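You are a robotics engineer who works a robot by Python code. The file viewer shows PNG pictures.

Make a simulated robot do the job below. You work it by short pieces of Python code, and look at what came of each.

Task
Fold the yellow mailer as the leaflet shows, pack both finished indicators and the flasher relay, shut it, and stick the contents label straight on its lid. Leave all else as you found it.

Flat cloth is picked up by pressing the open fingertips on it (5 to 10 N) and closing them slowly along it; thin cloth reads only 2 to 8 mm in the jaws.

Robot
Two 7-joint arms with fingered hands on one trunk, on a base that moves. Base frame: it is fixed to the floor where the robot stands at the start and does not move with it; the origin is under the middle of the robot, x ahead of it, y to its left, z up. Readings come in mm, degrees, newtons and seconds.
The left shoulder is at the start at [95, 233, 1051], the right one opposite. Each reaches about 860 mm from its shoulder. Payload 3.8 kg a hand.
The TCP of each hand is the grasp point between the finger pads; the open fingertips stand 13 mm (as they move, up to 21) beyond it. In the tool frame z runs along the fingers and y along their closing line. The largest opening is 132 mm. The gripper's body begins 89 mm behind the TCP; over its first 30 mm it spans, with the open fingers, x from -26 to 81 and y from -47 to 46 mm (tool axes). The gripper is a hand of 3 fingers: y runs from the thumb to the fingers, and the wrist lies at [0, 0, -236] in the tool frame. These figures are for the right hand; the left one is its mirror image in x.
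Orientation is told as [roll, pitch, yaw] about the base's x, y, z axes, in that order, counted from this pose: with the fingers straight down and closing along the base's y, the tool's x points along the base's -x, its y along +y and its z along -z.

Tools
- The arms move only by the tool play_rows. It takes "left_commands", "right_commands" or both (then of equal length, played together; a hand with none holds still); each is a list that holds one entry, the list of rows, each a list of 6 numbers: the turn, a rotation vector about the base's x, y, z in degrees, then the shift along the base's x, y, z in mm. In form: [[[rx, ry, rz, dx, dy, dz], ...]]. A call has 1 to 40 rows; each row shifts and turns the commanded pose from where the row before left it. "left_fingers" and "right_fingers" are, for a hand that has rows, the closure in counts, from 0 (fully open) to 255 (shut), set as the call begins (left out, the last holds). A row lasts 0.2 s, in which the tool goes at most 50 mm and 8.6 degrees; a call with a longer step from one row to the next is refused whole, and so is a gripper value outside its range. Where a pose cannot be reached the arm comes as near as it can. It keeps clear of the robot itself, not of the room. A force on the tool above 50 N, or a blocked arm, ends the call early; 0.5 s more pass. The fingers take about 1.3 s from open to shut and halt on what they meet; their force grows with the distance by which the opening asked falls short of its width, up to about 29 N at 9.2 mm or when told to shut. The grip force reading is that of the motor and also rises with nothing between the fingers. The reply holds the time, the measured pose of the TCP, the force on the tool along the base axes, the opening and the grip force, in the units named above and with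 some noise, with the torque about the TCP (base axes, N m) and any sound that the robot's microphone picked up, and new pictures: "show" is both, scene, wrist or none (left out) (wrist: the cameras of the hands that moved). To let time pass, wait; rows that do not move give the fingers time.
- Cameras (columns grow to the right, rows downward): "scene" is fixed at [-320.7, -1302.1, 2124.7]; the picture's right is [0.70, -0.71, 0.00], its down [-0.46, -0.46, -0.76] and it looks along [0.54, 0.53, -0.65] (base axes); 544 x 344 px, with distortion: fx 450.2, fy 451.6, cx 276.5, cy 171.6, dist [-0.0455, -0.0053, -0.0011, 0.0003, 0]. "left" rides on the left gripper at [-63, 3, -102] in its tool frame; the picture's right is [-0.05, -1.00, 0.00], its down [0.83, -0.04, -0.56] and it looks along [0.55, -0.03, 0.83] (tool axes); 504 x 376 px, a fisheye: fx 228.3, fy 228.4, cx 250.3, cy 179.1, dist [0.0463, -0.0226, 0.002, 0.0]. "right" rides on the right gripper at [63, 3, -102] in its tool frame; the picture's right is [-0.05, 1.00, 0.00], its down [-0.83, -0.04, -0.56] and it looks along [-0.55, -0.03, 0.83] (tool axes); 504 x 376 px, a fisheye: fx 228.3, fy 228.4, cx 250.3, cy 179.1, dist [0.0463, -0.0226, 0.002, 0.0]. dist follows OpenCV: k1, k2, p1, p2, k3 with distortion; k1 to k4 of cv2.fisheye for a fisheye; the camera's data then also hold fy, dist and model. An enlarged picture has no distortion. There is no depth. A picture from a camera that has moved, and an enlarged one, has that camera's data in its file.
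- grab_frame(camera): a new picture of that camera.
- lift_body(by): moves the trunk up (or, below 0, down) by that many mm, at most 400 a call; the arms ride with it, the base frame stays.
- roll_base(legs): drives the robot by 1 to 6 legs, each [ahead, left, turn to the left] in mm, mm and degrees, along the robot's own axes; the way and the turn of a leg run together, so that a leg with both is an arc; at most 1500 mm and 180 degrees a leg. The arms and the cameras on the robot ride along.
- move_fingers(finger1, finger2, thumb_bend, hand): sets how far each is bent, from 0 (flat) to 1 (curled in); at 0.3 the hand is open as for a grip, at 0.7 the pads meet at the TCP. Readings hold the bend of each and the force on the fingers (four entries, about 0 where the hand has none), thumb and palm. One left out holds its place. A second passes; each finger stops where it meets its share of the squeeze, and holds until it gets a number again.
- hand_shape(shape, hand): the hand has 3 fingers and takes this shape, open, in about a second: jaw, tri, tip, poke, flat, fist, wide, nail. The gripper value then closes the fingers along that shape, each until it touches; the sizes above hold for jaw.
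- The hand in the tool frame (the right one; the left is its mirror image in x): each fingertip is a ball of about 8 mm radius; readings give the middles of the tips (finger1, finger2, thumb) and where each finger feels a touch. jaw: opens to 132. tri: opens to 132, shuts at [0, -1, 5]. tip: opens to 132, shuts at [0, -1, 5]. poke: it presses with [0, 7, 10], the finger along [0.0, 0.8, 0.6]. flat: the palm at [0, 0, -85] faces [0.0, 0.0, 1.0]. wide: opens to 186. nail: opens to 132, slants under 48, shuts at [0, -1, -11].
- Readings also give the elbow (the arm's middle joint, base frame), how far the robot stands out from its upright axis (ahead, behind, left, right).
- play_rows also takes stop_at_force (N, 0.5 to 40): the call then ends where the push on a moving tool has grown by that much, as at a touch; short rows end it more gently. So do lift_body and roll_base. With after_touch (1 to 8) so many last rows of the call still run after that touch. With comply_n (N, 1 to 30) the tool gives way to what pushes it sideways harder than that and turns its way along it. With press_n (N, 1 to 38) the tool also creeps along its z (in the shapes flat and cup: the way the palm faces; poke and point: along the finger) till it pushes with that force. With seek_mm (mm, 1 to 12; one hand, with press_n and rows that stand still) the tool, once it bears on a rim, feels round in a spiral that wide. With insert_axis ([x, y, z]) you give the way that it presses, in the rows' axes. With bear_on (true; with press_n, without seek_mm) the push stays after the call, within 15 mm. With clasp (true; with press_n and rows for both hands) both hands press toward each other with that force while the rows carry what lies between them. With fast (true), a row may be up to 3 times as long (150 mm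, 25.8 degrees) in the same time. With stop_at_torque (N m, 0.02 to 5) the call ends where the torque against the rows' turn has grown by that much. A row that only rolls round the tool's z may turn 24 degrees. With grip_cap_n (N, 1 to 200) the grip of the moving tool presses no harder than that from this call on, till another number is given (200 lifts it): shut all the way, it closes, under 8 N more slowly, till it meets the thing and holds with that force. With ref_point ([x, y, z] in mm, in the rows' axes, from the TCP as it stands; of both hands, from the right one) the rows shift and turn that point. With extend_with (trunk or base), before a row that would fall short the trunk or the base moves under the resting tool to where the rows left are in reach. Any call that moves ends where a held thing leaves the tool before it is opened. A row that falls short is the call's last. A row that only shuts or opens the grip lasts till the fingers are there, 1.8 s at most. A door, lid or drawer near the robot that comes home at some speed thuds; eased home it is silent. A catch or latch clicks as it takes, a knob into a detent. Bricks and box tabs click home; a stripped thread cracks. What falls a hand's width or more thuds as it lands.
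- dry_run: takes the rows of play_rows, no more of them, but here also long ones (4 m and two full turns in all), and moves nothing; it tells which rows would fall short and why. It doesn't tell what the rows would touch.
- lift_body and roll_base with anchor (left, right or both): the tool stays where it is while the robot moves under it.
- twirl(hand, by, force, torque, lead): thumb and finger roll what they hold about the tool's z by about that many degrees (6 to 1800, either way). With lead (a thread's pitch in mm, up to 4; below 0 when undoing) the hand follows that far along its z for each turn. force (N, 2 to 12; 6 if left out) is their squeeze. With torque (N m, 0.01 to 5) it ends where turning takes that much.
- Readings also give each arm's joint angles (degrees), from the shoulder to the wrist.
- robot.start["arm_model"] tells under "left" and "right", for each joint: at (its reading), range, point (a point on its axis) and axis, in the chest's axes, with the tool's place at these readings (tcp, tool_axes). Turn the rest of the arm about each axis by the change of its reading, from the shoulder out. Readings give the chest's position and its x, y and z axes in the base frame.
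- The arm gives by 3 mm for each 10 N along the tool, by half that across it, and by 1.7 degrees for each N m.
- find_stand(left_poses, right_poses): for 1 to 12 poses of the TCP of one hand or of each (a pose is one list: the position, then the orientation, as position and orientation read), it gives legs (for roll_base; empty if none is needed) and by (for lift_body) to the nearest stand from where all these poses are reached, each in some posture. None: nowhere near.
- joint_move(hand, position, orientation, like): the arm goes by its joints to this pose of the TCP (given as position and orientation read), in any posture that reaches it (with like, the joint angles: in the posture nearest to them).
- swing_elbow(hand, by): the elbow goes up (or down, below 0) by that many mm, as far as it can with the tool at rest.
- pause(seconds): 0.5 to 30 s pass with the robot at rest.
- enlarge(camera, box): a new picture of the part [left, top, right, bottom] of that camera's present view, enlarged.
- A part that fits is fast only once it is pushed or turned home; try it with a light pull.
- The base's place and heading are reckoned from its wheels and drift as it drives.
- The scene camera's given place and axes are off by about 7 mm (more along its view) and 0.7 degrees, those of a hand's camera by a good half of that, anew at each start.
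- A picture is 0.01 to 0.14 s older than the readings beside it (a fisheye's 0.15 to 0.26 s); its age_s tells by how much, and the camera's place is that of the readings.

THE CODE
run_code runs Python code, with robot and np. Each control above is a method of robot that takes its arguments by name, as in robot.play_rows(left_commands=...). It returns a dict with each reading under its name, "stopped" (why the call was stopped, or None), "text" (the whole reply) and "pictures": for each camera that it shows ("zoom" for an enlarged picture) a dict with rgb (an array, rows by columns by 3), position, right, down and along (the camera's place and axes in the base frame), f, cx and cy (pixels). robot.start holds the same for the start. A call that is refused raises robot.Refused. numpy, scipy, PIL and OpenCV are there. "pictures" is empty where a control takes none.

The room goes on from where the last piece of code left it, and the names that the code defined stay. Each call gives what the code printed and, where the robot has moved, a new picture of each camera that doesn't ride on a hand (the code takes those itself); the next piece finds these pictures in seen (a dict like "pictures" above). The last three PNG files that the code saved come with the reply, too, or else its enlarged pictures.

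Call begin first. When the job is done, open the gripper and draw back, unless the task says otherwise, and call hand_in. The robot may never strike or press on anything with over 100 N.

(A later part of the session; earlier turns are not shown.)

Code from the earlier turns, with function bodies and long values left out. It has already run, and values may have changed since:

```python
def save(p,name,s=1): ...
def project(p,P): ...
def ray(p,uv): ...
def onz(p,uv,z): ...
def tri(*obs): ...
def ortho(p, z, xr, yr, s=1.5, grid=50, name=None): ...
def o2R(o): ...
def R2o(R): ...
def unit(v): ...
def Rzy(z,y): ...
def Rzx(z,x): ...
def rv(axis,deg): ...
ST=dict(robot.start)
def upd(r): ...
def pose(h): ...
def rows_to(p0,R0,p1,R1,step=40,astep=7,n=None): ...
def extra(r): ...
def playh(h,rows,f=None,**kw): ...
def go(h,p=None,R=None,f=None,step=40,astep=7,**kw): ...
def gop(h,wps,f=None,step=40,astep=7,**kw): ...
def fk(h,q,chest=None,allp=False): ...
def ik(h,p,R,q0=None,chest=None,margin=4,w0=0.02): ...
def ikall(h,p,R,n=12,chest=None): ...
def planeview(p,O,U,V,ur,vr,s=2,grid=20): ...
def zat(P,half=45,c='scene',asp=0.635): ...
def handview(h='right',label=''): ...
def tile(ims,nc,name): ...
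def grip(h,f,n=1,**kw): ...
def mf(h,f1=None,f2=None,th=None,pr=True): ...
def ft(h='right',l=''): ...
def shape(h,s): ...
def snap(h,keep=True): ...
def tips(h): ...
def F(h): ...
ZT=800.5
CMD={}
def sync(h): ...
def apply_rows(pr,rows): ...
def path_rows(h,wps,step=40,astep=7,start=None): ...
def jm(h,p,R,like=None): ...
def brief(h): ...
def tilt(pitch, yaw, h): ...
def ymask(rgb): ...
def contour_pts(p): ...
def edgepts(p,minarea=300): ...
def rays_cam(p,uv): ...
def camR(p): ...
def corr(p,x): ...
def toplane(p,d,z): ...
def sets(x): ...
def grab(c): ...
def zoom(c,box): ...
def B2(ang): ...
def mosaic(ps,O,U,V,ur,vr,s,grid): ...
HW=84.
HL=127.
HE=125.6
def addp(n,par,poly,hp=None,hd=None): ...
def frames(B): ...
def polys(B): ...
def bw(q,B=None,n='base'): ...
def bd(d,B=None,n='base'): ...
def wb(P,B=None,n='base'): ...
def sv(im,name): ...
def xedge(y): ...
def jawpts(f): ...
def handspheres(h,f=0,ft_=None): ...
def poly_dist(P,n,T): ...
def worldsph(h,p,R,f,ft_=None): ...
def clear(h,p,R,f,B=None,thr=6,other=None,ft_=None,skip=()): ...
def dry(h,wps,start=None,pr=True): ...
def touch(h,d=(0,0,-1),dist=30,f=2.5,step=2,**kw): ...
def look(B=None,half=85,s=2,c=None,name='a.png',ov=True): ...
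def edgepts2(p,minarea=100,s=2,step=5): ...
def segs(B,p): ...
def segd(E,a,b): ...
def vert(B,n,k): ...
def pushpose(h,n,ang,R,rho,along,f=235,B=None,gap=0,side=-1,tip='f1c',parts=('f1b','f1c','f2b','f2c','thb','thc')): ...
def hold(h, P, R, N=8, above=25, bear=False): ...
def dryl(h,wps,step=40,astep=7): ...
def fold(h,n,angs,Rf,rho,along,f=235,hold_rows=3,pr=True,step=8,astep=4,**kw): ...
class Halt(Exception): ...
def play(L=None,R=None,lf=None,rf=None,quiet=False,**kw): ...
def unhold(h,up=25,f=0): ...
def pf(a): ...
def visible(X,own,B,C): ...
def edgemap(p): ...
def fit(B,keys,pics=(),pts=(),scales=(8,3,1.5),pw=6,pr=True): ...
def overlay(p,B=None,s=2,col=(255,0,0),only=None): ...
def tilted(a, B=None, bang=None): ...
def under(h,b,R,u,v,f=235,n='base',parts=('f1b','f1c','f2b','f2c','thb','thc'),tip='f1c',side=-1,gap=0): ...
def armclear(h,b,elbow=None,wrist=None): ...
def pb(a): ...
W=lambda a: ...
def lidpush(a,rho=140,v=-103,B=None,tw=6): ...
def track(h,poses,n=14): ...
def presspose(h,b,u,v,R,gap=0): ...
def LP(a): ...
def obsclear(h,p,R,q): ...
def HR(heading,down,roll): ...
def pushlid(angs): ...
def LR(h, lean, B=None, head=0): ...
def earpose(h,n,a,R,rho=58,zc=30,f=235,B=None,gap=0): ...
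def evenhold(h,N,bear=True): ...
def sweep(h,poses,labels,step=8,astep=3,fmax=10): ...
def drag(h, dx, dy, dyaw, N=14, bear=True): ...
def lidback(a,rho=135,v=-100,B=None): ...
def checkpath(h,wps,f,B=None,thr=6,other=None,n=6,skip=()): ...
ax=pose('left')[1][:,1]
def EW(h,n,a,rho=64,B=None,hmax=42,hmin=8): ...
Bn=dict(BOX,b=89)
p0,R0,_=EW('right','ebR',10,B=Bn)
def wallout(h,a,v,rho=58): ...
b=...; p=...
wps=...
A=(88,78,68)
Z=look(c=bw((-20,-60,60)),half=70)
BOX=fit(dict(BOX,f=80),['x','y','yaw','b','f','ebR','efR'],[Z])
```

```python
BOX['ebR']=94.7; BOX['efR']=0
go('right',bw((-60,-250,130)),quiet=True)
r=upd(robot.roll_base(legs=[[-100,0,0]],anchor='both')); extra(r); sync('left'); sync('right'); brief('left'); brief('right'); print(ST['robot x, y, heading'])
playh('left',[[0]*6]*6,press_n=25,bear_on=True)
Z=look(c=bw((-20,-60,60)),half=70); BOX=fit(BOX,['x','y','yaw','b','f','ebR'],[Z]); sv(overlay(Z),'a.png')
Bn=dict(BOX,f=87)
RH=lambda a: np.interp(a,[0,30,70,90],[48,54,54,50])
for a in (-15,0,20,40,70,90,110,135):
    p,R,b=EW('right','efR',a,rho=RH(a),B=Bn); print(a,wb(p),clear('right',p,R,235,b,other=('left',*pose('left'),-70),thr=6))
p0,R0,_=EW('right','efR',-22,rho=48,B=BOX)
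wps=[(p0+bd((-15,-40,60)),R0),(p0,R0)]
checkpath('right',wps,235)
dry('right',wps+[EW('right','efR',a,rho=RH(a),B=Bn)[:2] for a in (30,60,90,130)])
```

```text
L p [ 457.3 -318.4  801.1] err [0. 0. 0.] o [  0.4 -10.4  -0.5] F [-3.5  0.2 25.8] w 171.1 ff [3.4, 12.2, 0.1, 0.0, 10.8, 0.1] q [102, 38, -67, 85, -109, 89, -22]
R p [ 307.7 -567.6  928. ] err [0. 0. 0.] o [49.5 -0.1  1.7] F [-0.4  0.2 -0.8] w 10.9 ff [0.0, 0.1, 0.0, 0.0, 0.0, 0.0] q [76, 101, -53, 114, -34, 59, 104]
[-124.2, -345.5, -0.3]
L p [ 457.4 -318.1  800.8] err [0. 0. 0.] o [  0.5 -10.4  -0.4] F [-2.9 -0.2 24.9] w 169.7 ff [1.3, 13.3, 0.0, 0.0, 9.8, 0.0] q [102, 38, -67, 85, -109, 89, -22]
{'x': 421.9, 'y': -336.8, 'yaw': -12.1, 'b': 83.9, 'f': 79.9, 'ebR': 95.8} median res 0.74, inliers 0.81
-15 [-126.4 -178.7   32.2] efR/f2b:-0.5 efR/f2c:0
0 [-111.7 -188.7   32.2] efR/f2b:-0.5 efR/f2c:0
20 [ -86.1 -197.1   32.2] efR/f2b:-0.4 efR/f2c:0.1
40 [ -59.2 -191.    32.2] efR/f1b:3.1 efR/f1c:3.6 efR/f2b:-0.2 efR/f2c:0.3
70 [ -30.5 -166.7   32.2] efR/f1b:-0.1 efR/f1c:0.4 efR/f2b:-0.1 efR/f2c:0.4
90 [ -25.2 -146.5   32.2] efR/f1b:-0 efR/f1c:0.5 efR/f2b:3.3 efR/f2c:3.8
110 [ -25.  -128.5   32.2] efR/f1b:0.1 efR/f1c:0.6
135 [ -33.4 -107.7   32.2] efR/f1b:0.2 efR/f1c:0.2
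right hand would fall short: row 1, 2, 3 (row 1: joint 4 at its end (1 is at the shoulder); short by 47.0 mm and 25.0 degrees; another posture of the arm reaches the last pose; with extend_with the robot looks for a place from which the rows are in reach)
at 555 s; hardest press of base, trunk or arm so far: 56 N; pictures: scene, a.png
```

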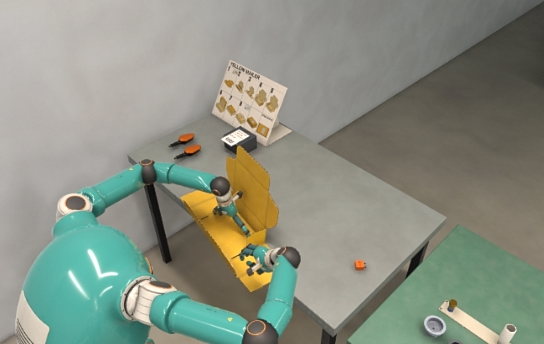

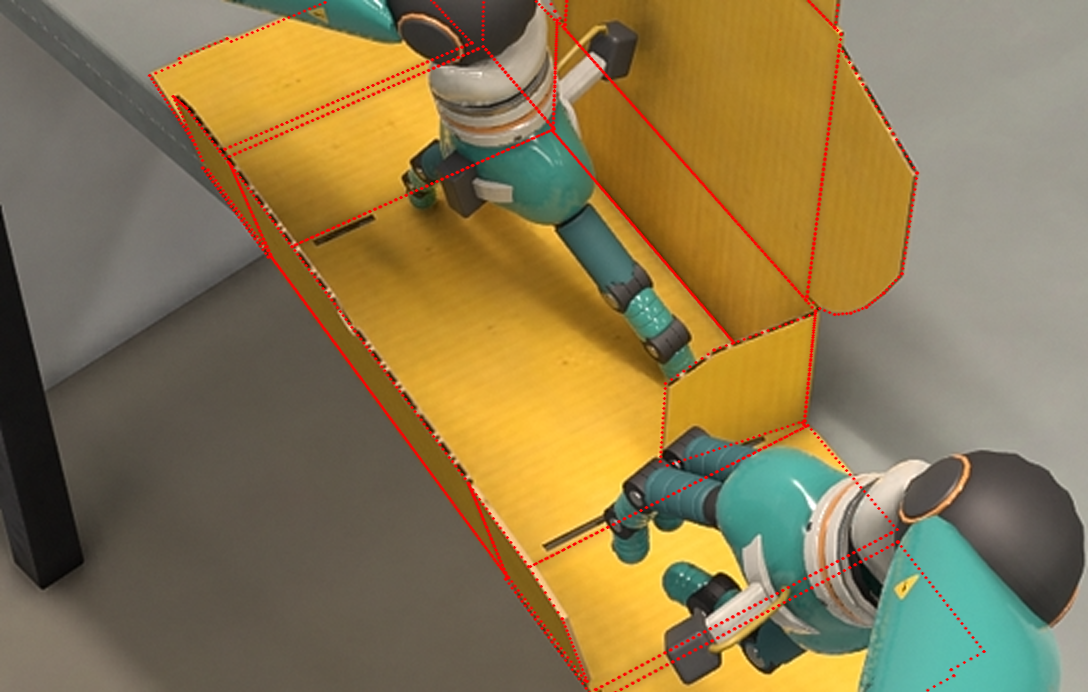

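```python
r=upd(robot.lift_body(by=70,anchor='both')); extra(r); sync('left'); sync('right'); brief('left'); brief('right'); print(ST['chest position'])
playh('left',[[0]*6]*6,press_n=25,bear_on=True)
FW=lambda a,B=None:EW('right','efR',a,rho=RH(a),B=B or Bn,hmax=30)[:2]
p0,R0=FW(-22,BOX)
wps=[(bw((-110,-245,125)),LR('right',52,head=-15)),(p0+bd((-10,-30,40)),R0),(p0,R0)]
checkpath('right',wps,235)
assert dry('right',wps+[FW(a) for a in (30,60,90,135)])
gop('right',wps,step=20)
A=(-5,8,20,32,45,60)
sweep('right',[FW(a) for a in A],A,fmax=5)
Z=look(c=bw((-20,-60,60)),half=70); b=fit(dict(BOX,efR=55,f=89),['x','y','yaw','f','efR'],[Z]); sv(overlay(Z,b),'a.png')
```

```text
L p [ 457.6 -317.9  800.8] err [0. 0. 0.] o [  0.5 -10.2  -0.4] F [-2.9 -0.2 24.9] w 170.2 ff [1.6, 13.9, 0.0, 0.0, 12.5, 0.0] q [89, 29, -73, 71, -111, 78, -28]
R p [ 308.4 -568.9  926. ] err [0. 0. 0.] o [49.5  0.1  1.8] F [ 0.  -0.1  0. ] w 10.9 ff [0.0, 0.1, 0.0, 0.0, 0.0, 0.1] q [66, 88, -62, 106, -39, 56, 99]
[-112.7, -346.3, 1147.6]
L p [ 457.7 -318.4  800.8] err [0. 0. 0.] o [  0.4 -10.4  -0.4] F [-2.6  0.1 24.8] w 169.2 ff [3.1, 12.0, 0.1, 0.0, 9.7, 0.0] q [89, 29, -73, 72, -111, 78, -28]
right hand would fall short: row 2 (row 2: joint 4 at its end (1 is at the shoulder); short by 6.0 mm and 1.0 degrees; another posture of the arm reaches the last pose; with extend_with the robot looks for a place from which the rows are in reach)
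Traceback (most recent call last):
  File "code78", line 8, in <module>
    assert dry('right',wps+[FW(a) for a in (30,60,90,135)])
           ~~~^^^^^^^^^^^^^^^^^^^^^^^^^^^^^^^^^^^^^^^^^^^^^
AssertionError
at 559 s; hardest press of base, trunk or arm so far: 56 N; pictures: scene
```

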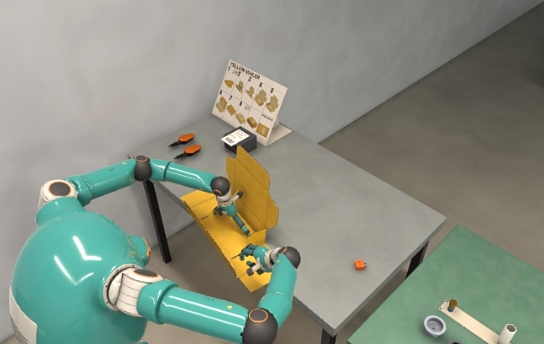

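```python
wps=[(bw((-110,-260,110)),LR('right',52,head=-10)),(p0+bd((0,-60,10)),LR('right',55,head=-22)),(p0,R0)]
checkpath('right',wps,235)
assert dry('right',wps+[FW(a) for a in (30,60,90,135)])
gop('right',wps,step=20)
A=(-5,8,20,32,45,60)
sweep('right',[FW(a) for a in A],A,fmax=5)
Z=look(c=bw((-20,-60,60)),half=70); b=fit(dict(BOX,efR=55,f=89),['x','y','yaw','f','efR'],[Z]); sv(overlay(Z,b),'a.png')
```

```text
every row is in reach
R p [ 251.9 -473.4  837.3] err [-1.1  1.3  3.1] o [ 56.2  -0.1 -42.2] F [-0.1 -0.7  0. ] w 10.9 ff [0.0, 0.1, 0.0, 0.0, 0.1, 0.1] q [79, 80, -110, 140, -28, -36, 100]
-5 F [-0.2 -0.3  0.2] [0.1, 0.1, 0.0, 0.0, 0.0, 0.1] other [ 456.4 -317.1  801.8] [-2.4 -0.7 24.3]
8 F [-0.7 -0.1  0.2] [0.0, 0.6, 0.0, 0.0, 0.1, 0.1] other [ 456.5 -317.   801.7] [-2.2 -0.4 24.4]
20 F [-1.  -0.1  0.3] [0.0, 0.7, 0.0, 0.0, 0.1, 0.1] other [ 456.5 -316.9  801.7] [-1.9  0.3 26. ]
32 F [-1.2  0.   0.9] [0.0, 0.9, 0.0, 0.0, 0.0, 0.0] other [ 456.6 -317.2  801.7] [-2.  -0.5 25.3]
45 F [-1.1 -0.  -0.5] [0.0, 0.9, 0.0, 0.0, 0.0, 0.0] other [ 456.7 -317.2  801.7] [-2.2 -0.3 25.3]
60 F [-0.9 -0.7  0.1] [0.1, 0.5, 0.0, 0.0, 0.0, 0.0] other [ 456.8 -317.2  801.7] [-1.6 -0.3 25.3]
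{'x': 422.5, 'y': -336.9, 'yaw': -11.9, 'f': 92.4, 'efR': 61.8} median res 0.72, inliers 0.83
at 570 s; hardest press of base, trunk or arm so far: 56 N; pictures: scene, a.png
```

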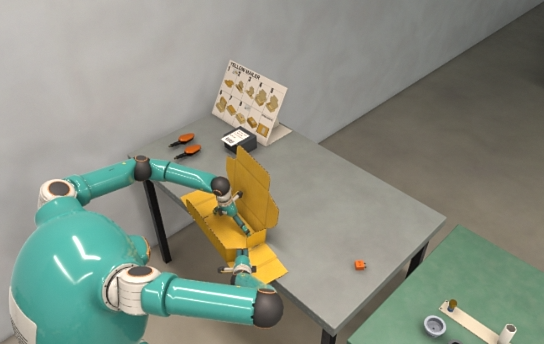

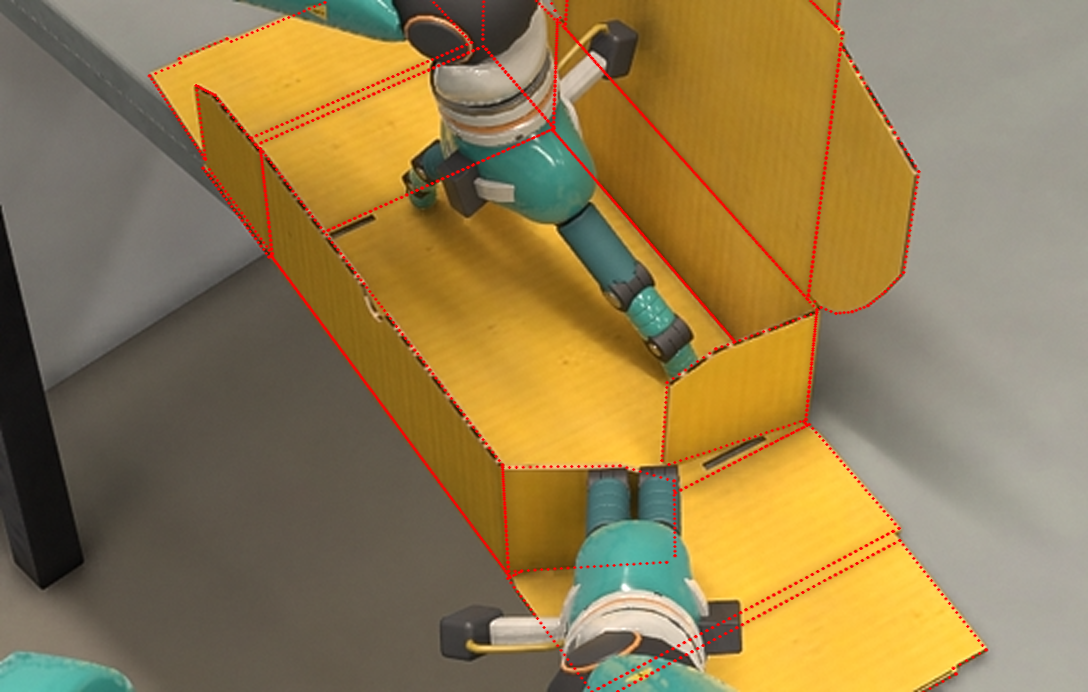

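```python
Bn=dict(BOX,f=90)
A=(75,90,105,120,133)
sweep('right',[FW(a) for a in A],A,fmax=5)
gop('right',[FW(a) for a in (120,105,90,78)],step=8,astep=3,quiet=True)
p,R=pose('right'); go('right',p+bd((20,-90,70)),LR('right',50,head=10),quiet=True)
Z=look(c=bw((0,-60,60)),half=70); BOX=fit(dict(BOX,efR=92,f=89),['x','y','yaw','f','b','efR','ebR'],[Z]); sv(overlay(Z),'a.png'); brief('right')
```

```text
75 F [-0.5 -0.9  0.1] [1.1, 0.0, 0.0, 0.0, 0.0, 0.0] other [ 456.8 -317.3  801.6] [-1.6 -0.1 25.2]
90 F [-0.2 -0.9  0. ] [0.9, 0.0, 0.0, 0.0, 0.0, 0.0] other [ 456.8 -317.3  801.6] [-1.7 -0.3 25.2]
105 F [-0.1 -0.6 -0.1] [0.8, 0.1, 0.0, 0.0, 0.0, 0.1] other [ 456.8 -317.3  801.6] [-2.  -0.4 25.6]
120 F [-0.3 -0.6  0.3] [1.0, 0.0, 0.0, 0.0, 0.1, 0.1] other [ 456.8 -317.3  801.6] [-1.6 -0.3 25.3]
133 F [ 0.6 -0.9  0.3] [1.1, 0.0, 0.0, 0.0, 0.1, 0.0] other [ 456.8 -317.   801.6] [-1.7 -0.2 25.8]
{'x': 422.2, 'y': -337.2, 'yaw': -12.0, 'f': 86.6, 'b': 83.9, 'efR': 92.0, 'ebR': 95.3} median res 0.79, inliers 0.79
R p [ 363.4 -571.8  908.9] err [-0.4  3.2  1.8] o [50.1 -0.4 -2.1] F [0.7 0.1 0.4] w 10.5 ff [0.1, 0.0, 0.0, 0.0, 0.0, 0.1] q [78, 83, -77, 94, -33, 53, 93]
at 581 s; hardest press of base, trunk or arm so far: 56 N; pictures: scene, a.png
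```

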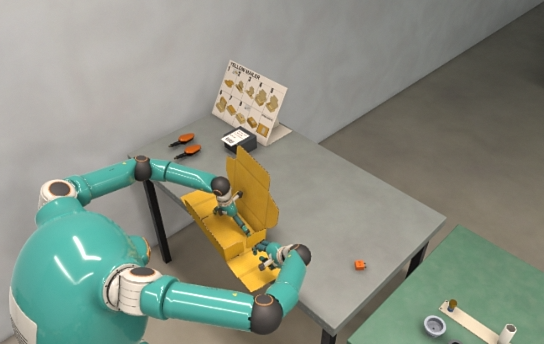

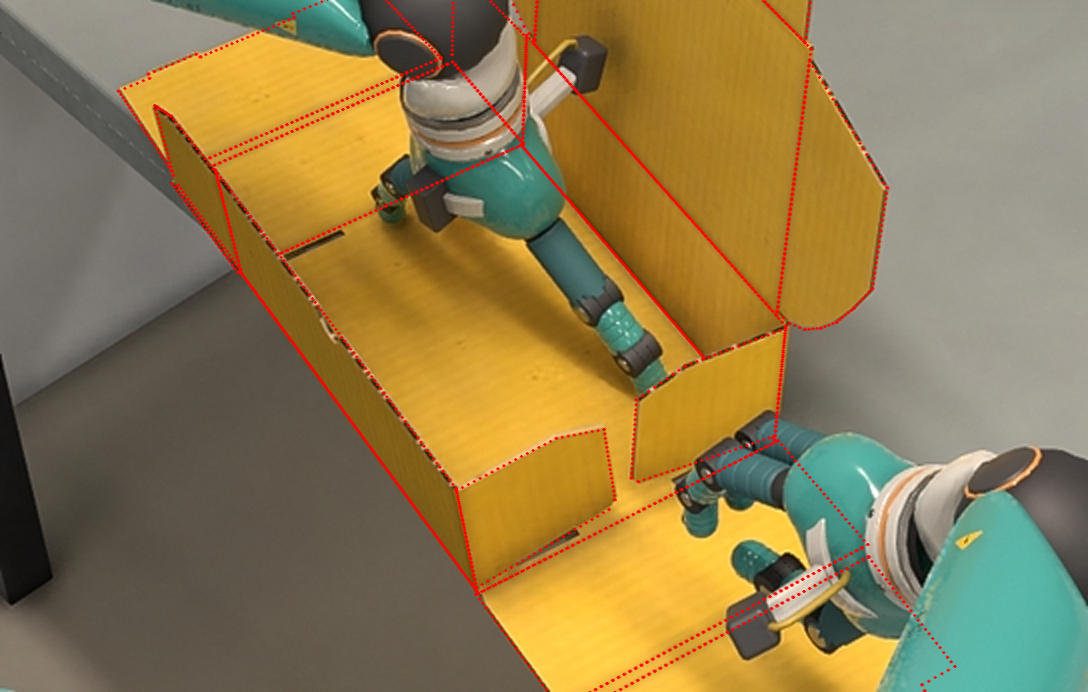

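```python
unhold('left',12,f=0)
p,R=pose('left')
gop('left',[(p+bd((-30,0,40)),R),(p+bd((-45,0,120)),R),(bw((-60,230,150)),tilt(25,-20,'left'))],step=25,quiet=True)
shape('left','jaw'); grip('left',235,quiet=True)
r=upd(robot.roll_base(legs=[[70,0,0]],anchor='both')); extra(r); sync('left'); sync('right'); print(ST['robot x, y, heading'])
Z=look(c=bw((0,0,80)),half=95); BOX=fit(BOX,['x','y','yaw','f','b','efR','ebR'],[Z]); sv(overlay(Z),'a.png')
def pinchR(h,lean=12):
    s=1 if h=='right' else -1
    z=np.array([0,s*np.sin(np.radians(lean)),-np.cos(np.radians(lean))])
    return rv((0,0,1),BOX['yaw'])@Rzx(z,(0,-1,0))
Rp=pinchR('right',0); Pp=bw((-HW-52,-25,0),n='f')+(0,0,4)
wps=[(pose('right')[0]+(0,0,40),None),(Pp+(0,0,75),Rp),(Pp,Rp)]
wps[0]=(wps[0][0],CMD['right'][1])
checkpath('right',wps,190); dry('right',wps)
```

```text
[-53.4, -348.6, -0.1]
{'x': 422.3, 'y': -336.1, 'yaw': -12.0, 'f': 86.6, 'b': 83.9, 'efR': 91.0, 'ebR': 95.2} median res 0.53, inliers 0.94
every row is in reach
at 592 s; hardest press of base, trunk or arm so far: 56 N; pictures: scene, a.png
```

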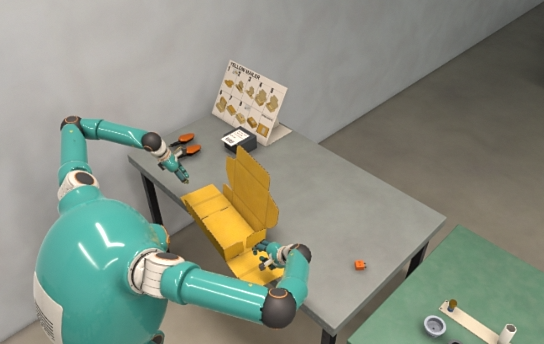

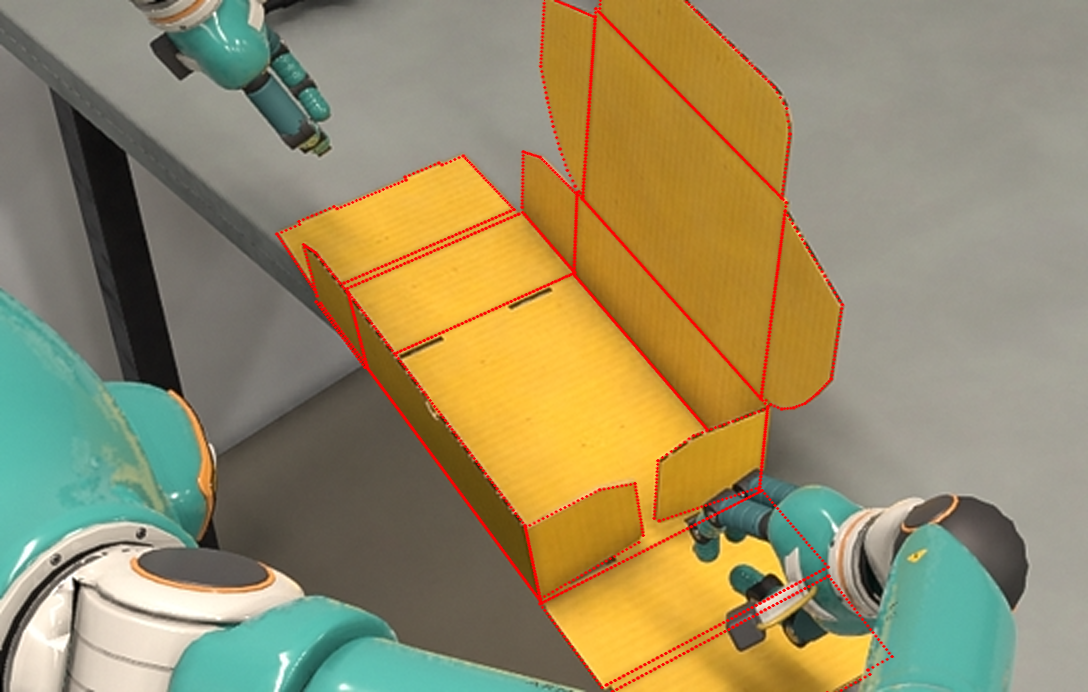

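```python
go('left',(370,0,950),quiet=True)
gop('right',wps[:2],f=190,step=30,quiet=True); grip('right',190,quiet=True); go('right',*wps[2],step=15)
grip('right',255,grip_cap_n=12); print(ST['right_gripper_force'],ST['right_fingertips'])
def carry(h,x,y,yaw,step=8,astep=1.5,lift=0):
    p,R=CMD[h]; c=bw((0,0,0)); dy=yaw-BOX['yaw']; d=np.array([x-BOX['x'],y-BOX['y'],0])
    n=int(max(np.linalg.norm(d)/step,abs(dy)/astep,2))+1
    wp=[(rv((0,0,1),dy*t)@(p-c)+c+d*t+(0,0,lift),rv((0,0,1),dy*t)@R) for t in np.linspace(0,1,n+1)[1:]]
    if not dry(h,wp[::max(1,n//6)]+wp[-1:]): raise Halt('reach')
    gop(h,wp,step=20,astep=5); BOX.update(x=x,y=y,yaw=yaw)
carry('right',428,-345,11)
grip('right',190,quiet=True); go('right',pose('right')[0]+(0,0,70),quiet=True)
Z=look(c=bw((0,0,80)),half=95); BOX=fit(BOX,['x','y','yaw','f','b'],[Z]); sv(overlay(Z),'a.png')
```

```text
R p [ 329.4 -344.3  858.9] err [-2.5 -1.8  1. ] o [ 0.1  0.  78.1] F [ 0.1 -0.8 -0.3] w 32.3 ff [0.0, 0.0, 0.0, 0.0, 0.0, 0.0] q [106, 36, -90, 109, -91, 73, 107]
R p [ 329.6 -344.6  858.9] err [-2.3 -2.1  1. ] o [ 0.1  0.1 78.1] F [-0.1 -0.1  0. ] w 0.0 ff [4.4, 4.9, 0.1, 0.0, 9.0, 0.0] q [106, 36, -90, 109, -91, 74, 107]
11.6 [[11.1, 5.9, 5.5], [-12.5, 6.0, 5.5], [-0.1, -9.3, 4.2]]
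every row is in reach
R p [ 345.8 -386.2  859. ] err [-1.4 -0.   1.1] o [  0.   -0.1 100.9] F [ 0.  -0.1 -0.1] w 0.0 ff [6.7, 5.0, 0.0, 0.1, 11.9, 0.0] q [105, 43, -90, 111, -91, 73, 79]
{'x': 431.6, 'y': -349.2, 'yaw': 7.1, 'f': 86.2, 'b': 84.3} median res 0.58, inliers 0.89
at 607 s; hardest press of base, trunk or arm so far: 56 N; pictures: scene, a.png
```

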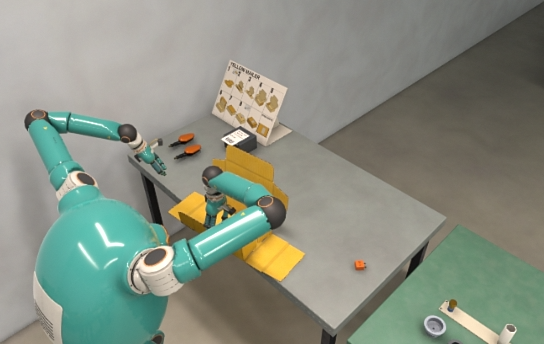

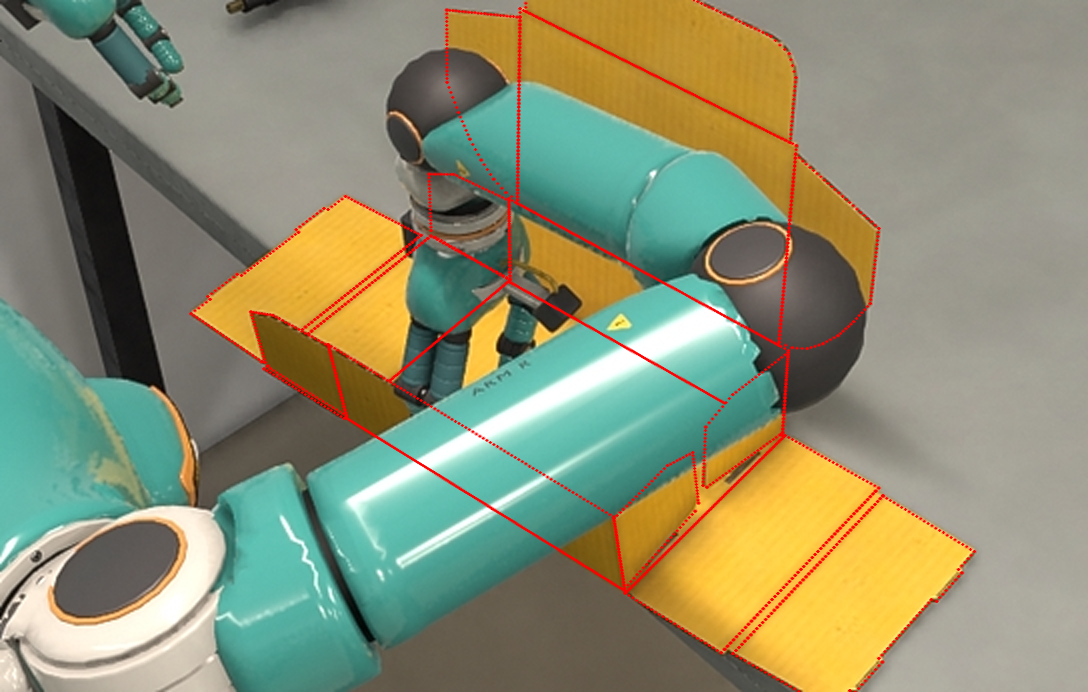

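```python
Rr=tilt(14,BOX['yaw'],'right'); Ph=bw((4,-38,1))
wps=[(bw((-70,-40,150)),tilt(8,BOX['yaw']-45,'right')),(Ph+bd((-25,0,120)),Rr),(Ph+(0,0,45),Rr)]
checkpath('right',wps,50,thr=8)
assert dry('right',wps)
gop('right',wps,f=50,step=25,quiet=True)
hold('right',Ph,Rr,N=20,bear=True); evenhold('right',20)
print(np.array([wb(t) for t in tips('right')]),clear('right',*pose('right'),50,thr=15,skip=('base',)))
Z=look(c=bw((0,0,80)),half=95); BOX=fit(BOX,['x','y','yaw','f','b'],[Z]); sv(overlay(Z),'a.png')
Bn=dict(BOX,b=89)
BW=lambda a,B=None:EW('left','ebL',a,rho=np.interp(a,[0,40,70],[50,56,63]),B=B or Bn,hmax=25)
for a in (-20,0,20,40,70,90,110,135):
    p,R,b=BW(a); print(a,wb(p),clear('left',p,R,235,b,other=('right',*pose('right'),50),thr=6))
p0,R0,_=BW(-20,BOX)
wps=[(bw((20,290,110)),LR('left',50,head=5)),(p0+bd((5,70,30)),R0),(p0,R0)]
checkpath('left',wps,235)
dry('left',wps+[BW(a)[:2] for a in (30,60,90,135)])
res=track('left',wps+[BW(a)[:2] for a in (30,60,90,135)]); print(ST['left_joint angles'])
```

```text
every row is in reach
R p [ 439.8 -384.4  817.4] err [0. 0. 0.] o [   1.    13.9 -173. ] F [-3.8  0.8 14.4] w 106.6 ff [0.0, 14.3, 0.0, 0.1, 5.2, 0.0] q [101, 40, -93, 101, -108, 68, -9]
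hold [0.0, 11.0, 0.0, 0.0, 9.0, 0.1]
[[ 16.4 -98.5  15.2]
 [ -6.8 -99.3  10.1]
 [  5.4  25.9   9.6]] ebR/f1b:11.3 ebR/f1c:11.8 table/f1c:9.1 table/f2c:3.3 table/thc:4
{'x': 431.7, 'y': -349.1, 'yaw': 7.1, 'f': 86.1, 'b': 84.3} median res 0.54, inliers 0.90
-20 [126.5 174.7  32.2] ebL/f1b:-0.1 ebL/f1c:0.4
0 [109.4 189.3  32.2] ebL/f1b:-0.1 ebL/f1c:0.4
20 [ 85.  198.3  32.2] ebL/f1b:-0.1 ebL/f1c:0.4
40 [ 57.2 195.2  32.2] ebL/f1b:-0.1 ebL/f1c:0.4
70 [ 20.8 169.6  32.2] ebL/f1b:3.2 ebL/f1c:3.7 ebL/f2b:-0 ebL/f2c:0.5
90 [ 11.  146.5  32.2] ebL/f1b:5.8 ebL/f2b:-0 ebL/f2c:0.5
110 [ 11.5 124.2  32.2] ebL/f2b:0 ebL/f2c:0.5
135 [22.7 98.8 32.2] ebL/f2b:0.1 ebL/f2c:0.6
left hand would fall short: row 1, 2, 3, 4, 5, 6, 7 (row 1: joint 7 at its end (1 is at the shoulder); short by 47.0 mm and 85.0 degrees; another posture of the arm reaches the last pose; with extend_with the robot looks for a place from which the rows are in reach)
14.9 9 [ 48.  83. -39.  91. -45.  68.  97.] [ 79.  65. -86.  90. -27.  40.  86.] [ 121.7  190.1 1113.2]
14.9 9 [ 67.  89. -68.  91. -31.  61.  87.] [ 79.  65. -87.  90. -26.  40.  85.] [ 134.4  186.3 1163.9]
14.9 9 [ 43.  79. -29.  90. 130. -72. -80.] [ 71.  64. -73.  89. 141. -44. -85.] [ 118.3  188.1 1090.4]
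14.9 9 [ 36.  68. -11.  90. 116. -83. -72.] [ 66.  62. -65.  89. 134. -47. -81.] [ 115.7  172.  1031.3]
14.9 9 [ 35.  55.   3.  90. 104. -95. -68.] [ 57.  58. -50.  89. 121. -54. -74.] [122.9 140.6 978.2]
14.9 9 [ 43.  79. -30.  90. -50.  71. 100.] [ 77.  65. -82.  90. -30.  41.  89.] [ 118.5  188.4 1092.3]
[65.9, 111.3, -57.2, 131.2, -90.8, 49.4, -63.6]
at 618 s; hardest press of base, trunk or arm so far: 56 N; pictures: scene, a.png
```

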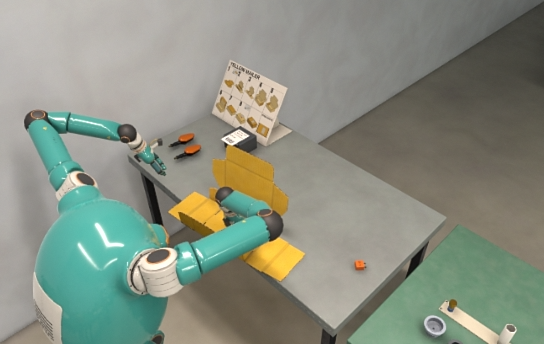

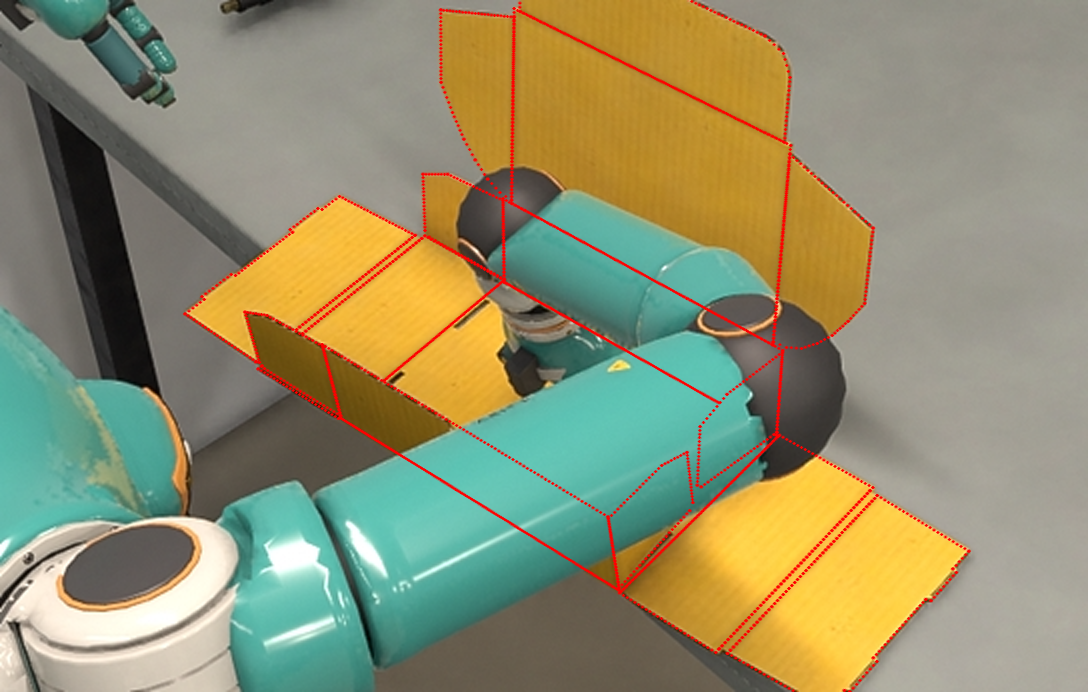

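```python
BW=lambda a,B=None:EW('left','ebL',a,rho=np.interp(a,[0,40,70],[50,56,63]),B=B or Bn,hmax=np.interp(a,[0,30],[12,25]))
p0,R0,_=BW(-18,BOX)
RLs=LR('left',50,head=0)
w1=[((400,-20,970),o2R([0,-10,50])),((410,-30,960),o2R([0,0,110])),(bw((20,290,120)),RLs)]
wps=w1+[(p0+bd((0,55,35)),LR('left',54,head=4)),(p0,R0)]
checkpath('left',wps,235)
assert dry('left',wps+[BW(a)[:2] for a in (30,60,90,135)])
gop('left',wps,step=25)
A=(-5,8,20,32,45,60)
sweep('left',[BW(a)[:2] for a in A],A,fmax=5)
Z=look(c=bw((20,80,60)),half=70); b=fit(dict(BOX,ebL=55,b=90),['x','y','yaw','b','ebL'],[Z]); sv(overlay(Z,b),'a.png')
```

```text
every row is in reach
L p [ 539.2 -159.3  832.8] err [ 0.7  2.1 -1.4] o [ 56.3   0.3 175.2] F [-0.3  0.4 -0.4] w 9.3 ff [0.1, 0.0, 0.0, 0.1, 0.2, 0.1] q [72, 48, -56, 42, -46, 80, 80]
-5 F [-0.4  0.3 -0. ] [0.0, 0.0, 0.0, 0.1, 0.0, 0.0] other [ 440.6 -385.2  818.7] [-3.9 -1.6 18.9]
8 F [0.6 0.2 0.2] [0.4, 0.0, 0.0, 0.1, 0.0, 0.0] other [ 440.6 -385.1  818.7] [-4.4 -1.  18.8]
20 F [ 0.6  0.6 -0.1] [0.8, 0.1, 0.1, 0.0, 0.1, 0.1] other [ 440.6 -385.1  818.9] [-4.  -0.7 20.3]
32 F [0.5 0.5 0. ] [0.7, 0.1, 0.0, 0.1, 0.0, 0.0] other [ 440.7 -385.1  818.8] [-4.3 -1.7 20. ]
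45 F [0.1 0.8 0.1] [1.1, 0.0, 0.0, 0.0, 0.1, 0.1] other [ 440.7 -385.3  818.8] [-4.  -1.6 20. ]
60 F [0.4 0.3 0.3] [0.7, 0.0, 0.0, 0.1, 0.0, 0.1] other [ 440.7 -385.1  818.7] [-3.9 -1.6 19.1]
{'x': 431.9, 'y': -349.2, 'yaw': 7.2, 'b': 91.4, 'ebL': 62.0} median res 0.55, inliers 0.89
at 636 s; hardest press of base, trunk or arm so far: 56 N; pictures: scene, a.png
```

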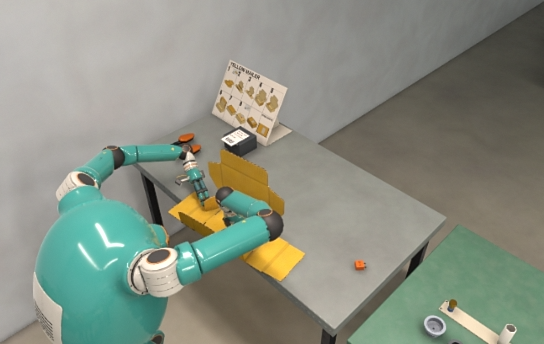

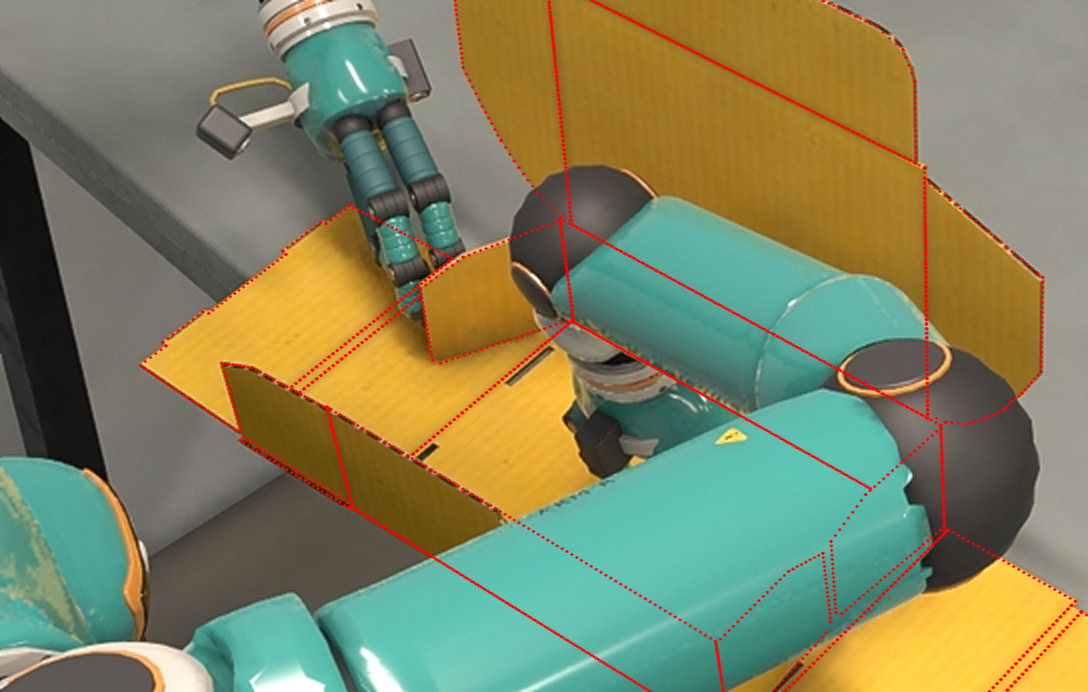

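```python
Bn=dict(BOX,b=90)
A=(75,90,105,120,133)
sweep('left',[BW(a)[:2] for a in A],A,fmax=5)
gop('left',[BW(a)[:2] for a in (120,105,90,78)],step=8,astep=3,quiet=True)
go('left',bw((-30,260,125)),LR('left',52,head=0),step=25,quiet=True)
Z=look(c=bw((0,80,60)),half=70); BOX=fit(dict(BOX,ebL=92,b=87),['x','y','yaw','b','f','ebL'],[Z]); sv(overlay(Z),'b.png')
Bn=dict(BOX,f=90)
FW=lambda a,B=None:EW('left','efL',a,rho=RH(a),B=B or Bn,hmax=30)[:2]
p0,R0=FW(-20,BOX)
wps=[(bw((-110,260,110)),LR('left',52,head=-10)),(p0+bd((0,60,10)),LR('left',55,head=-22)),(p0,R0)]
checkpath('left',wps,235)
assert dry('left',wps+[FW(a) for a in (30,60,90,135)])
gop('left',wps,step=20)
A=(-5,8,20,32,45,60)
sweep('left',[FW(a) for a in A],A,fmax=5)
Z=look(c=bw((-20,80,60)),half=70); b=fit(dict(BOX,efL=58,f=91),['x','y','yaw','f','efL'],[Z]); sv(overlay(Z,b),'a.png')
```

```text
75 F [0.2 0.6 0.1] [0.1, 0.8, 0.0, 0.1, 0.0, 0.0] other [ 440.8 -385.1  818.8] [-3.8 -1.2 19.6]
90 F [-0.2  0.6 -0.2] [0.0, 0.7, 0.0, 0.0, 0.0, 0.0] other [ 440.8 -385.1  818.8] [-4.1 -1.2 19.7]
105 F [-0.3  0.7 -0. ] [0.1, 0.7, 0.0, 0.1, 0.1, 0.0] other [ 440.8 -384.9  818.9] [-3.9 -0.7 19.9]
120 F [-0.4  0.7  0.3] [0.0, 0.8, 0.0, 0.0, 0.1, 0.1] other [ 440.8 -385.   818.8] [-3.7 -0.5 19. ]
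133 F [-1.1  0.6 -0.3] [0.0, 0.8, 0.0, 0.1, 0.1, 0.1] other [ 440.9 -385.1  818.8] [-3.9 -1.1 18.8]
{'x': 432.2, 'y': -349.2, 'yaw': 7.2, 'b': 86.8, 'f': 86.1, 'ebL': 89.3} median res 0.51, inliers 0.87
every row is in reach
L p [ 282.9 -192.9  834.2] err [ 0.6  0.7 -0. ] o [  56.     0.2 -142.7] F [ 0.  -0.5 -0.6] w 9.6 ff [0.1, 0.0, 0.1, 0.0, 0.0, 0.1] q [24, 85, -52, 142, 1, -20, 55]
-5 F [-0.2 -0.  -0.1] [0.0, 0.1, 0.0, 0.0, 0.0, 0.1] other [ 442.2 -384.5  818.5] [-2.8 -0.3 19.5]
8 F [-0.6 -0.1 -0.5] [0.1, 0.7, 0.0, 0.0, 0.1, 0.0] other [ 442.2 -384.8  818.3] [-1.6 -0.7 18.9]
20 F [-1.1 -0.2  0.1] [0.2, 1.0, 0.0, 0.0, 0.0, 0.0] other [ 442.2 -384.8  818.4] [-1.9 -1.2 18.8]
32 F [-0.6  0.4 -0.2] [0.1, 0.7, 0.1, 0.0, 0.1, 0.0] other [ 442.3 -385.1  818.3] [-2.5 -1.1 19.4]
45 F [-0.5  0.3  0.1] [0.1, 0.8, 0.0, 0.0, 0.0, 0.0] other [ 442.2 -384.7  818.5] [-2.2 -0.8 20.4]
60 F [-0.5  0.8  0.3] [0.7, 0.1, 0.0, 0.0, 0.0, 0.1] other [ 442.3 -384.6  818.4] [-2.3 -0.2 19.8]
{'x': 432.2, 'y': -349.2, 'yaw': 7.2, 'f': 91.4, 'efL': 62.1} median res 0.52, inliers 0.85
at 657 s; hardest press of base, trunk or arm so far: 56 N; pictures: scene, b.png, a.png
```

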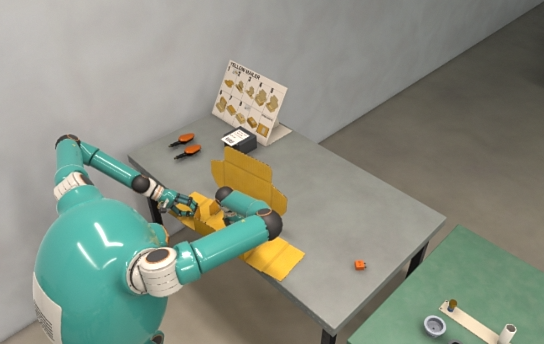

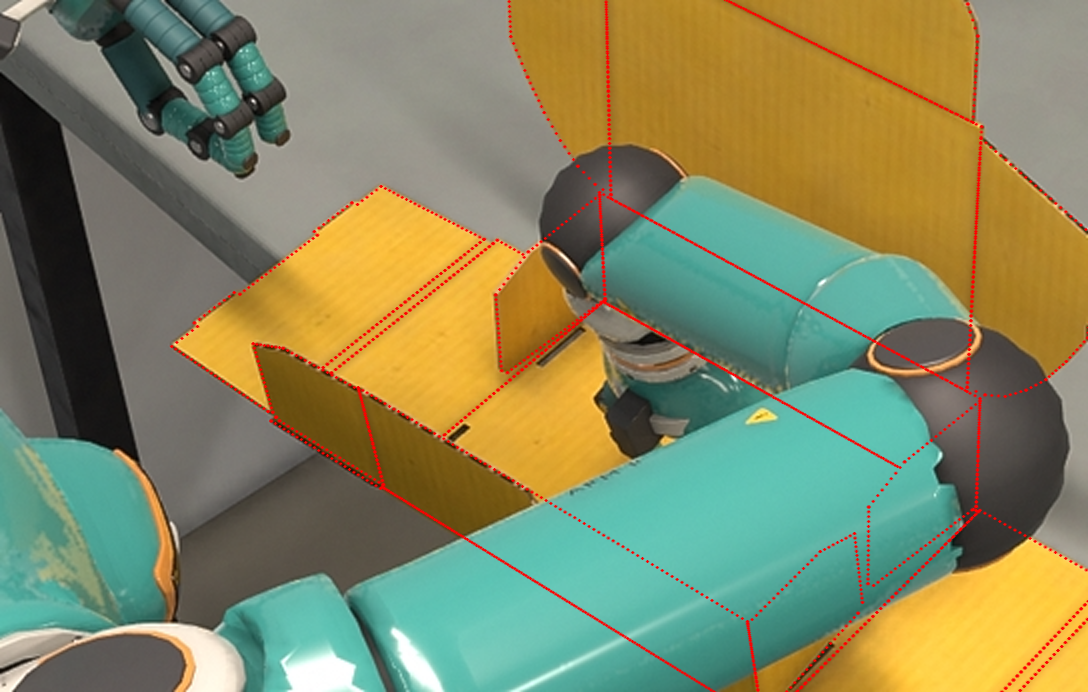

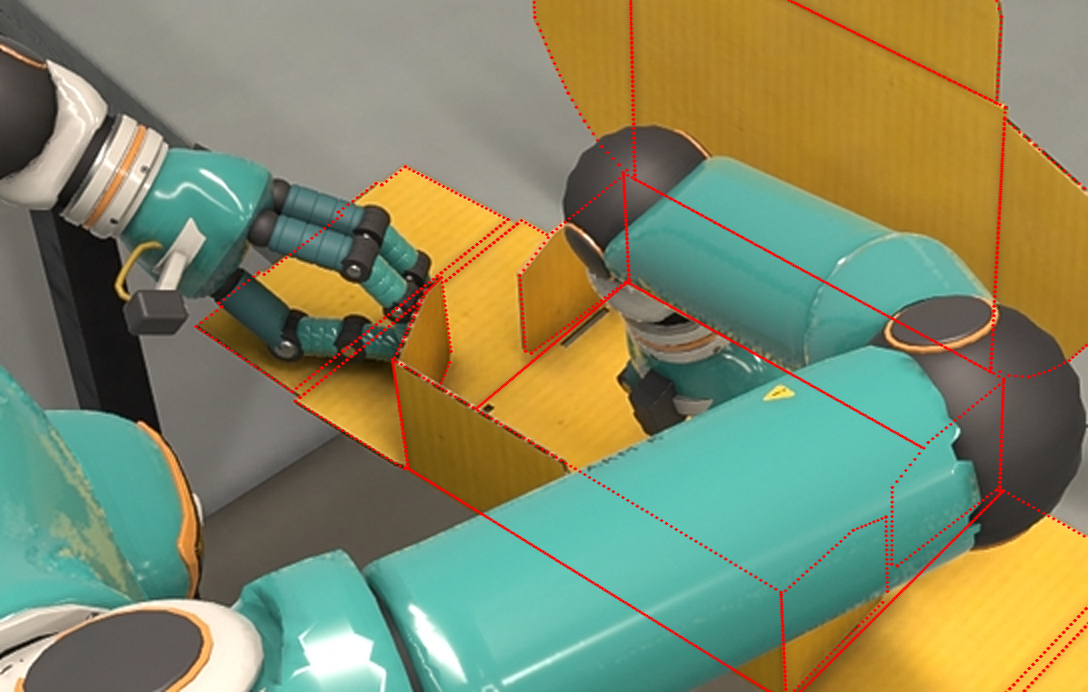

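```python
A=(75,90,105,120,135)
sweep('left',[FW(a) for a in A],A,fmax=5)
gop('left',[FW(a) for a in (120,105,90,78)],step=8,astep=3,quiet=True)
go('left',bw((-30,280,100)),LR('left',60,head=0),step=25,quiet=True)
Z=look(c=bw((0,80,60)),half=70); BOX=fit(dict(BOX,efL=92,f=87),['x','y','yaw','b','f','ebL','efL'],[Z]); sv(overlay(Z),'a.png')
def sidelift(h,a,u0,f=150,rho=137,B=None):
    sn='L' if h=='left' else 'R'; s_=1 if h=='left' else -1
    b=dict(B or BOX); b['s'+sn]=a; R=LR(h,np.interp(a,[0,90],[80,25]),head=-np.interp(a,[0,50],[12,0]))
    return under(h,b,R,u0,s_*(HL+rho),f,n='i'+sn,tip='thc',parts=('thb','thc')),R,b
UL=lambda a: np.interp(a,[15,70],[-45,-5])
for a in (-8,0,15,30,50,70,90):
    p,R,b=sidelift('left',a,UL(a)); print(a,wb(p),clear('left',p,R,150,b,other=('right',*pose('right'),50),thr=8))
p0,R0,_=sidelift('left',-6,-45)
wps=[(p0-R0[:,2]*70+(0,0,25),R0),(p0-R0[:,2]*50+(0,0,-10),R0),(p0,R0)]
checkpath('left',wps,150,thr=4)
dry('left',wps+[sidelift('left',a,UL(a))[:2] for a in (15,30,60,90)])
```

```text
75 F [-0.4  0.7  0.1] [0.5, 0.2, 0.1, 0.1, 0.0, 0.1] other [ 441.7 -384.5  818.2] [-2.1 -1.1 20. ]
90 F [-0.2  1.1 -0.1] [1.0, 0.1, 0.0, 0.0, 0.0, 0.0] other [ 440.7 -384.1  817.7] [-2.4 -0.2 20.1]
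105 F [-0.6  0.8 -0.4] [0.9, 0.0, 0.1, 0.1, 0.1, 0.1] other [ 440.7 -384.6  817.8] [-1.9 -1.7 20. ]
120 F [-0.1  0.8  0.2] [0.9, 0.0, 0.1, 0.1, 0.0, 0.1] other [ 440.6 -384.1  818.2] [-2.3 -1.  20.3]
135 F [0.4 0.5 0.1] [1.1, 0.0, 0.1, 0.0, 0.0, 0.1] other [ 440.8 -384.3  817.5] [-2.4 -0.7 19.4]
{'x': 432.1, 'y': -349.2, 'yaw': 7.2, 'b': 86.8, 'f': 86.8, 'ebL': 89.4, 'efL': 89.6} median res 0.48, inliers 0.87
-8 [-44.5 259.1   8.7] iL/thb:1.3 iL/thc:0
0 [-44.5 261.7  27.6] iL/thb:4.1 iL/thc:0
15 [-43.8 253.5  62.6] iL/thb:6 iL/thc:-0
30 [-32.9 236.4  94.7] iL/thb:7.9 iL/thc:0
50 [-19.5 201.3 129.5] iL/thc:0
70 [ -5.  155.7 150.9] iL/thc:-0
90 [ -5.  104.6 156.1] iL/thc:0
every row is in reach
at 668 s; hardest press of base, trunk or arm so far: 56 N; pictures: scene, a.png
```

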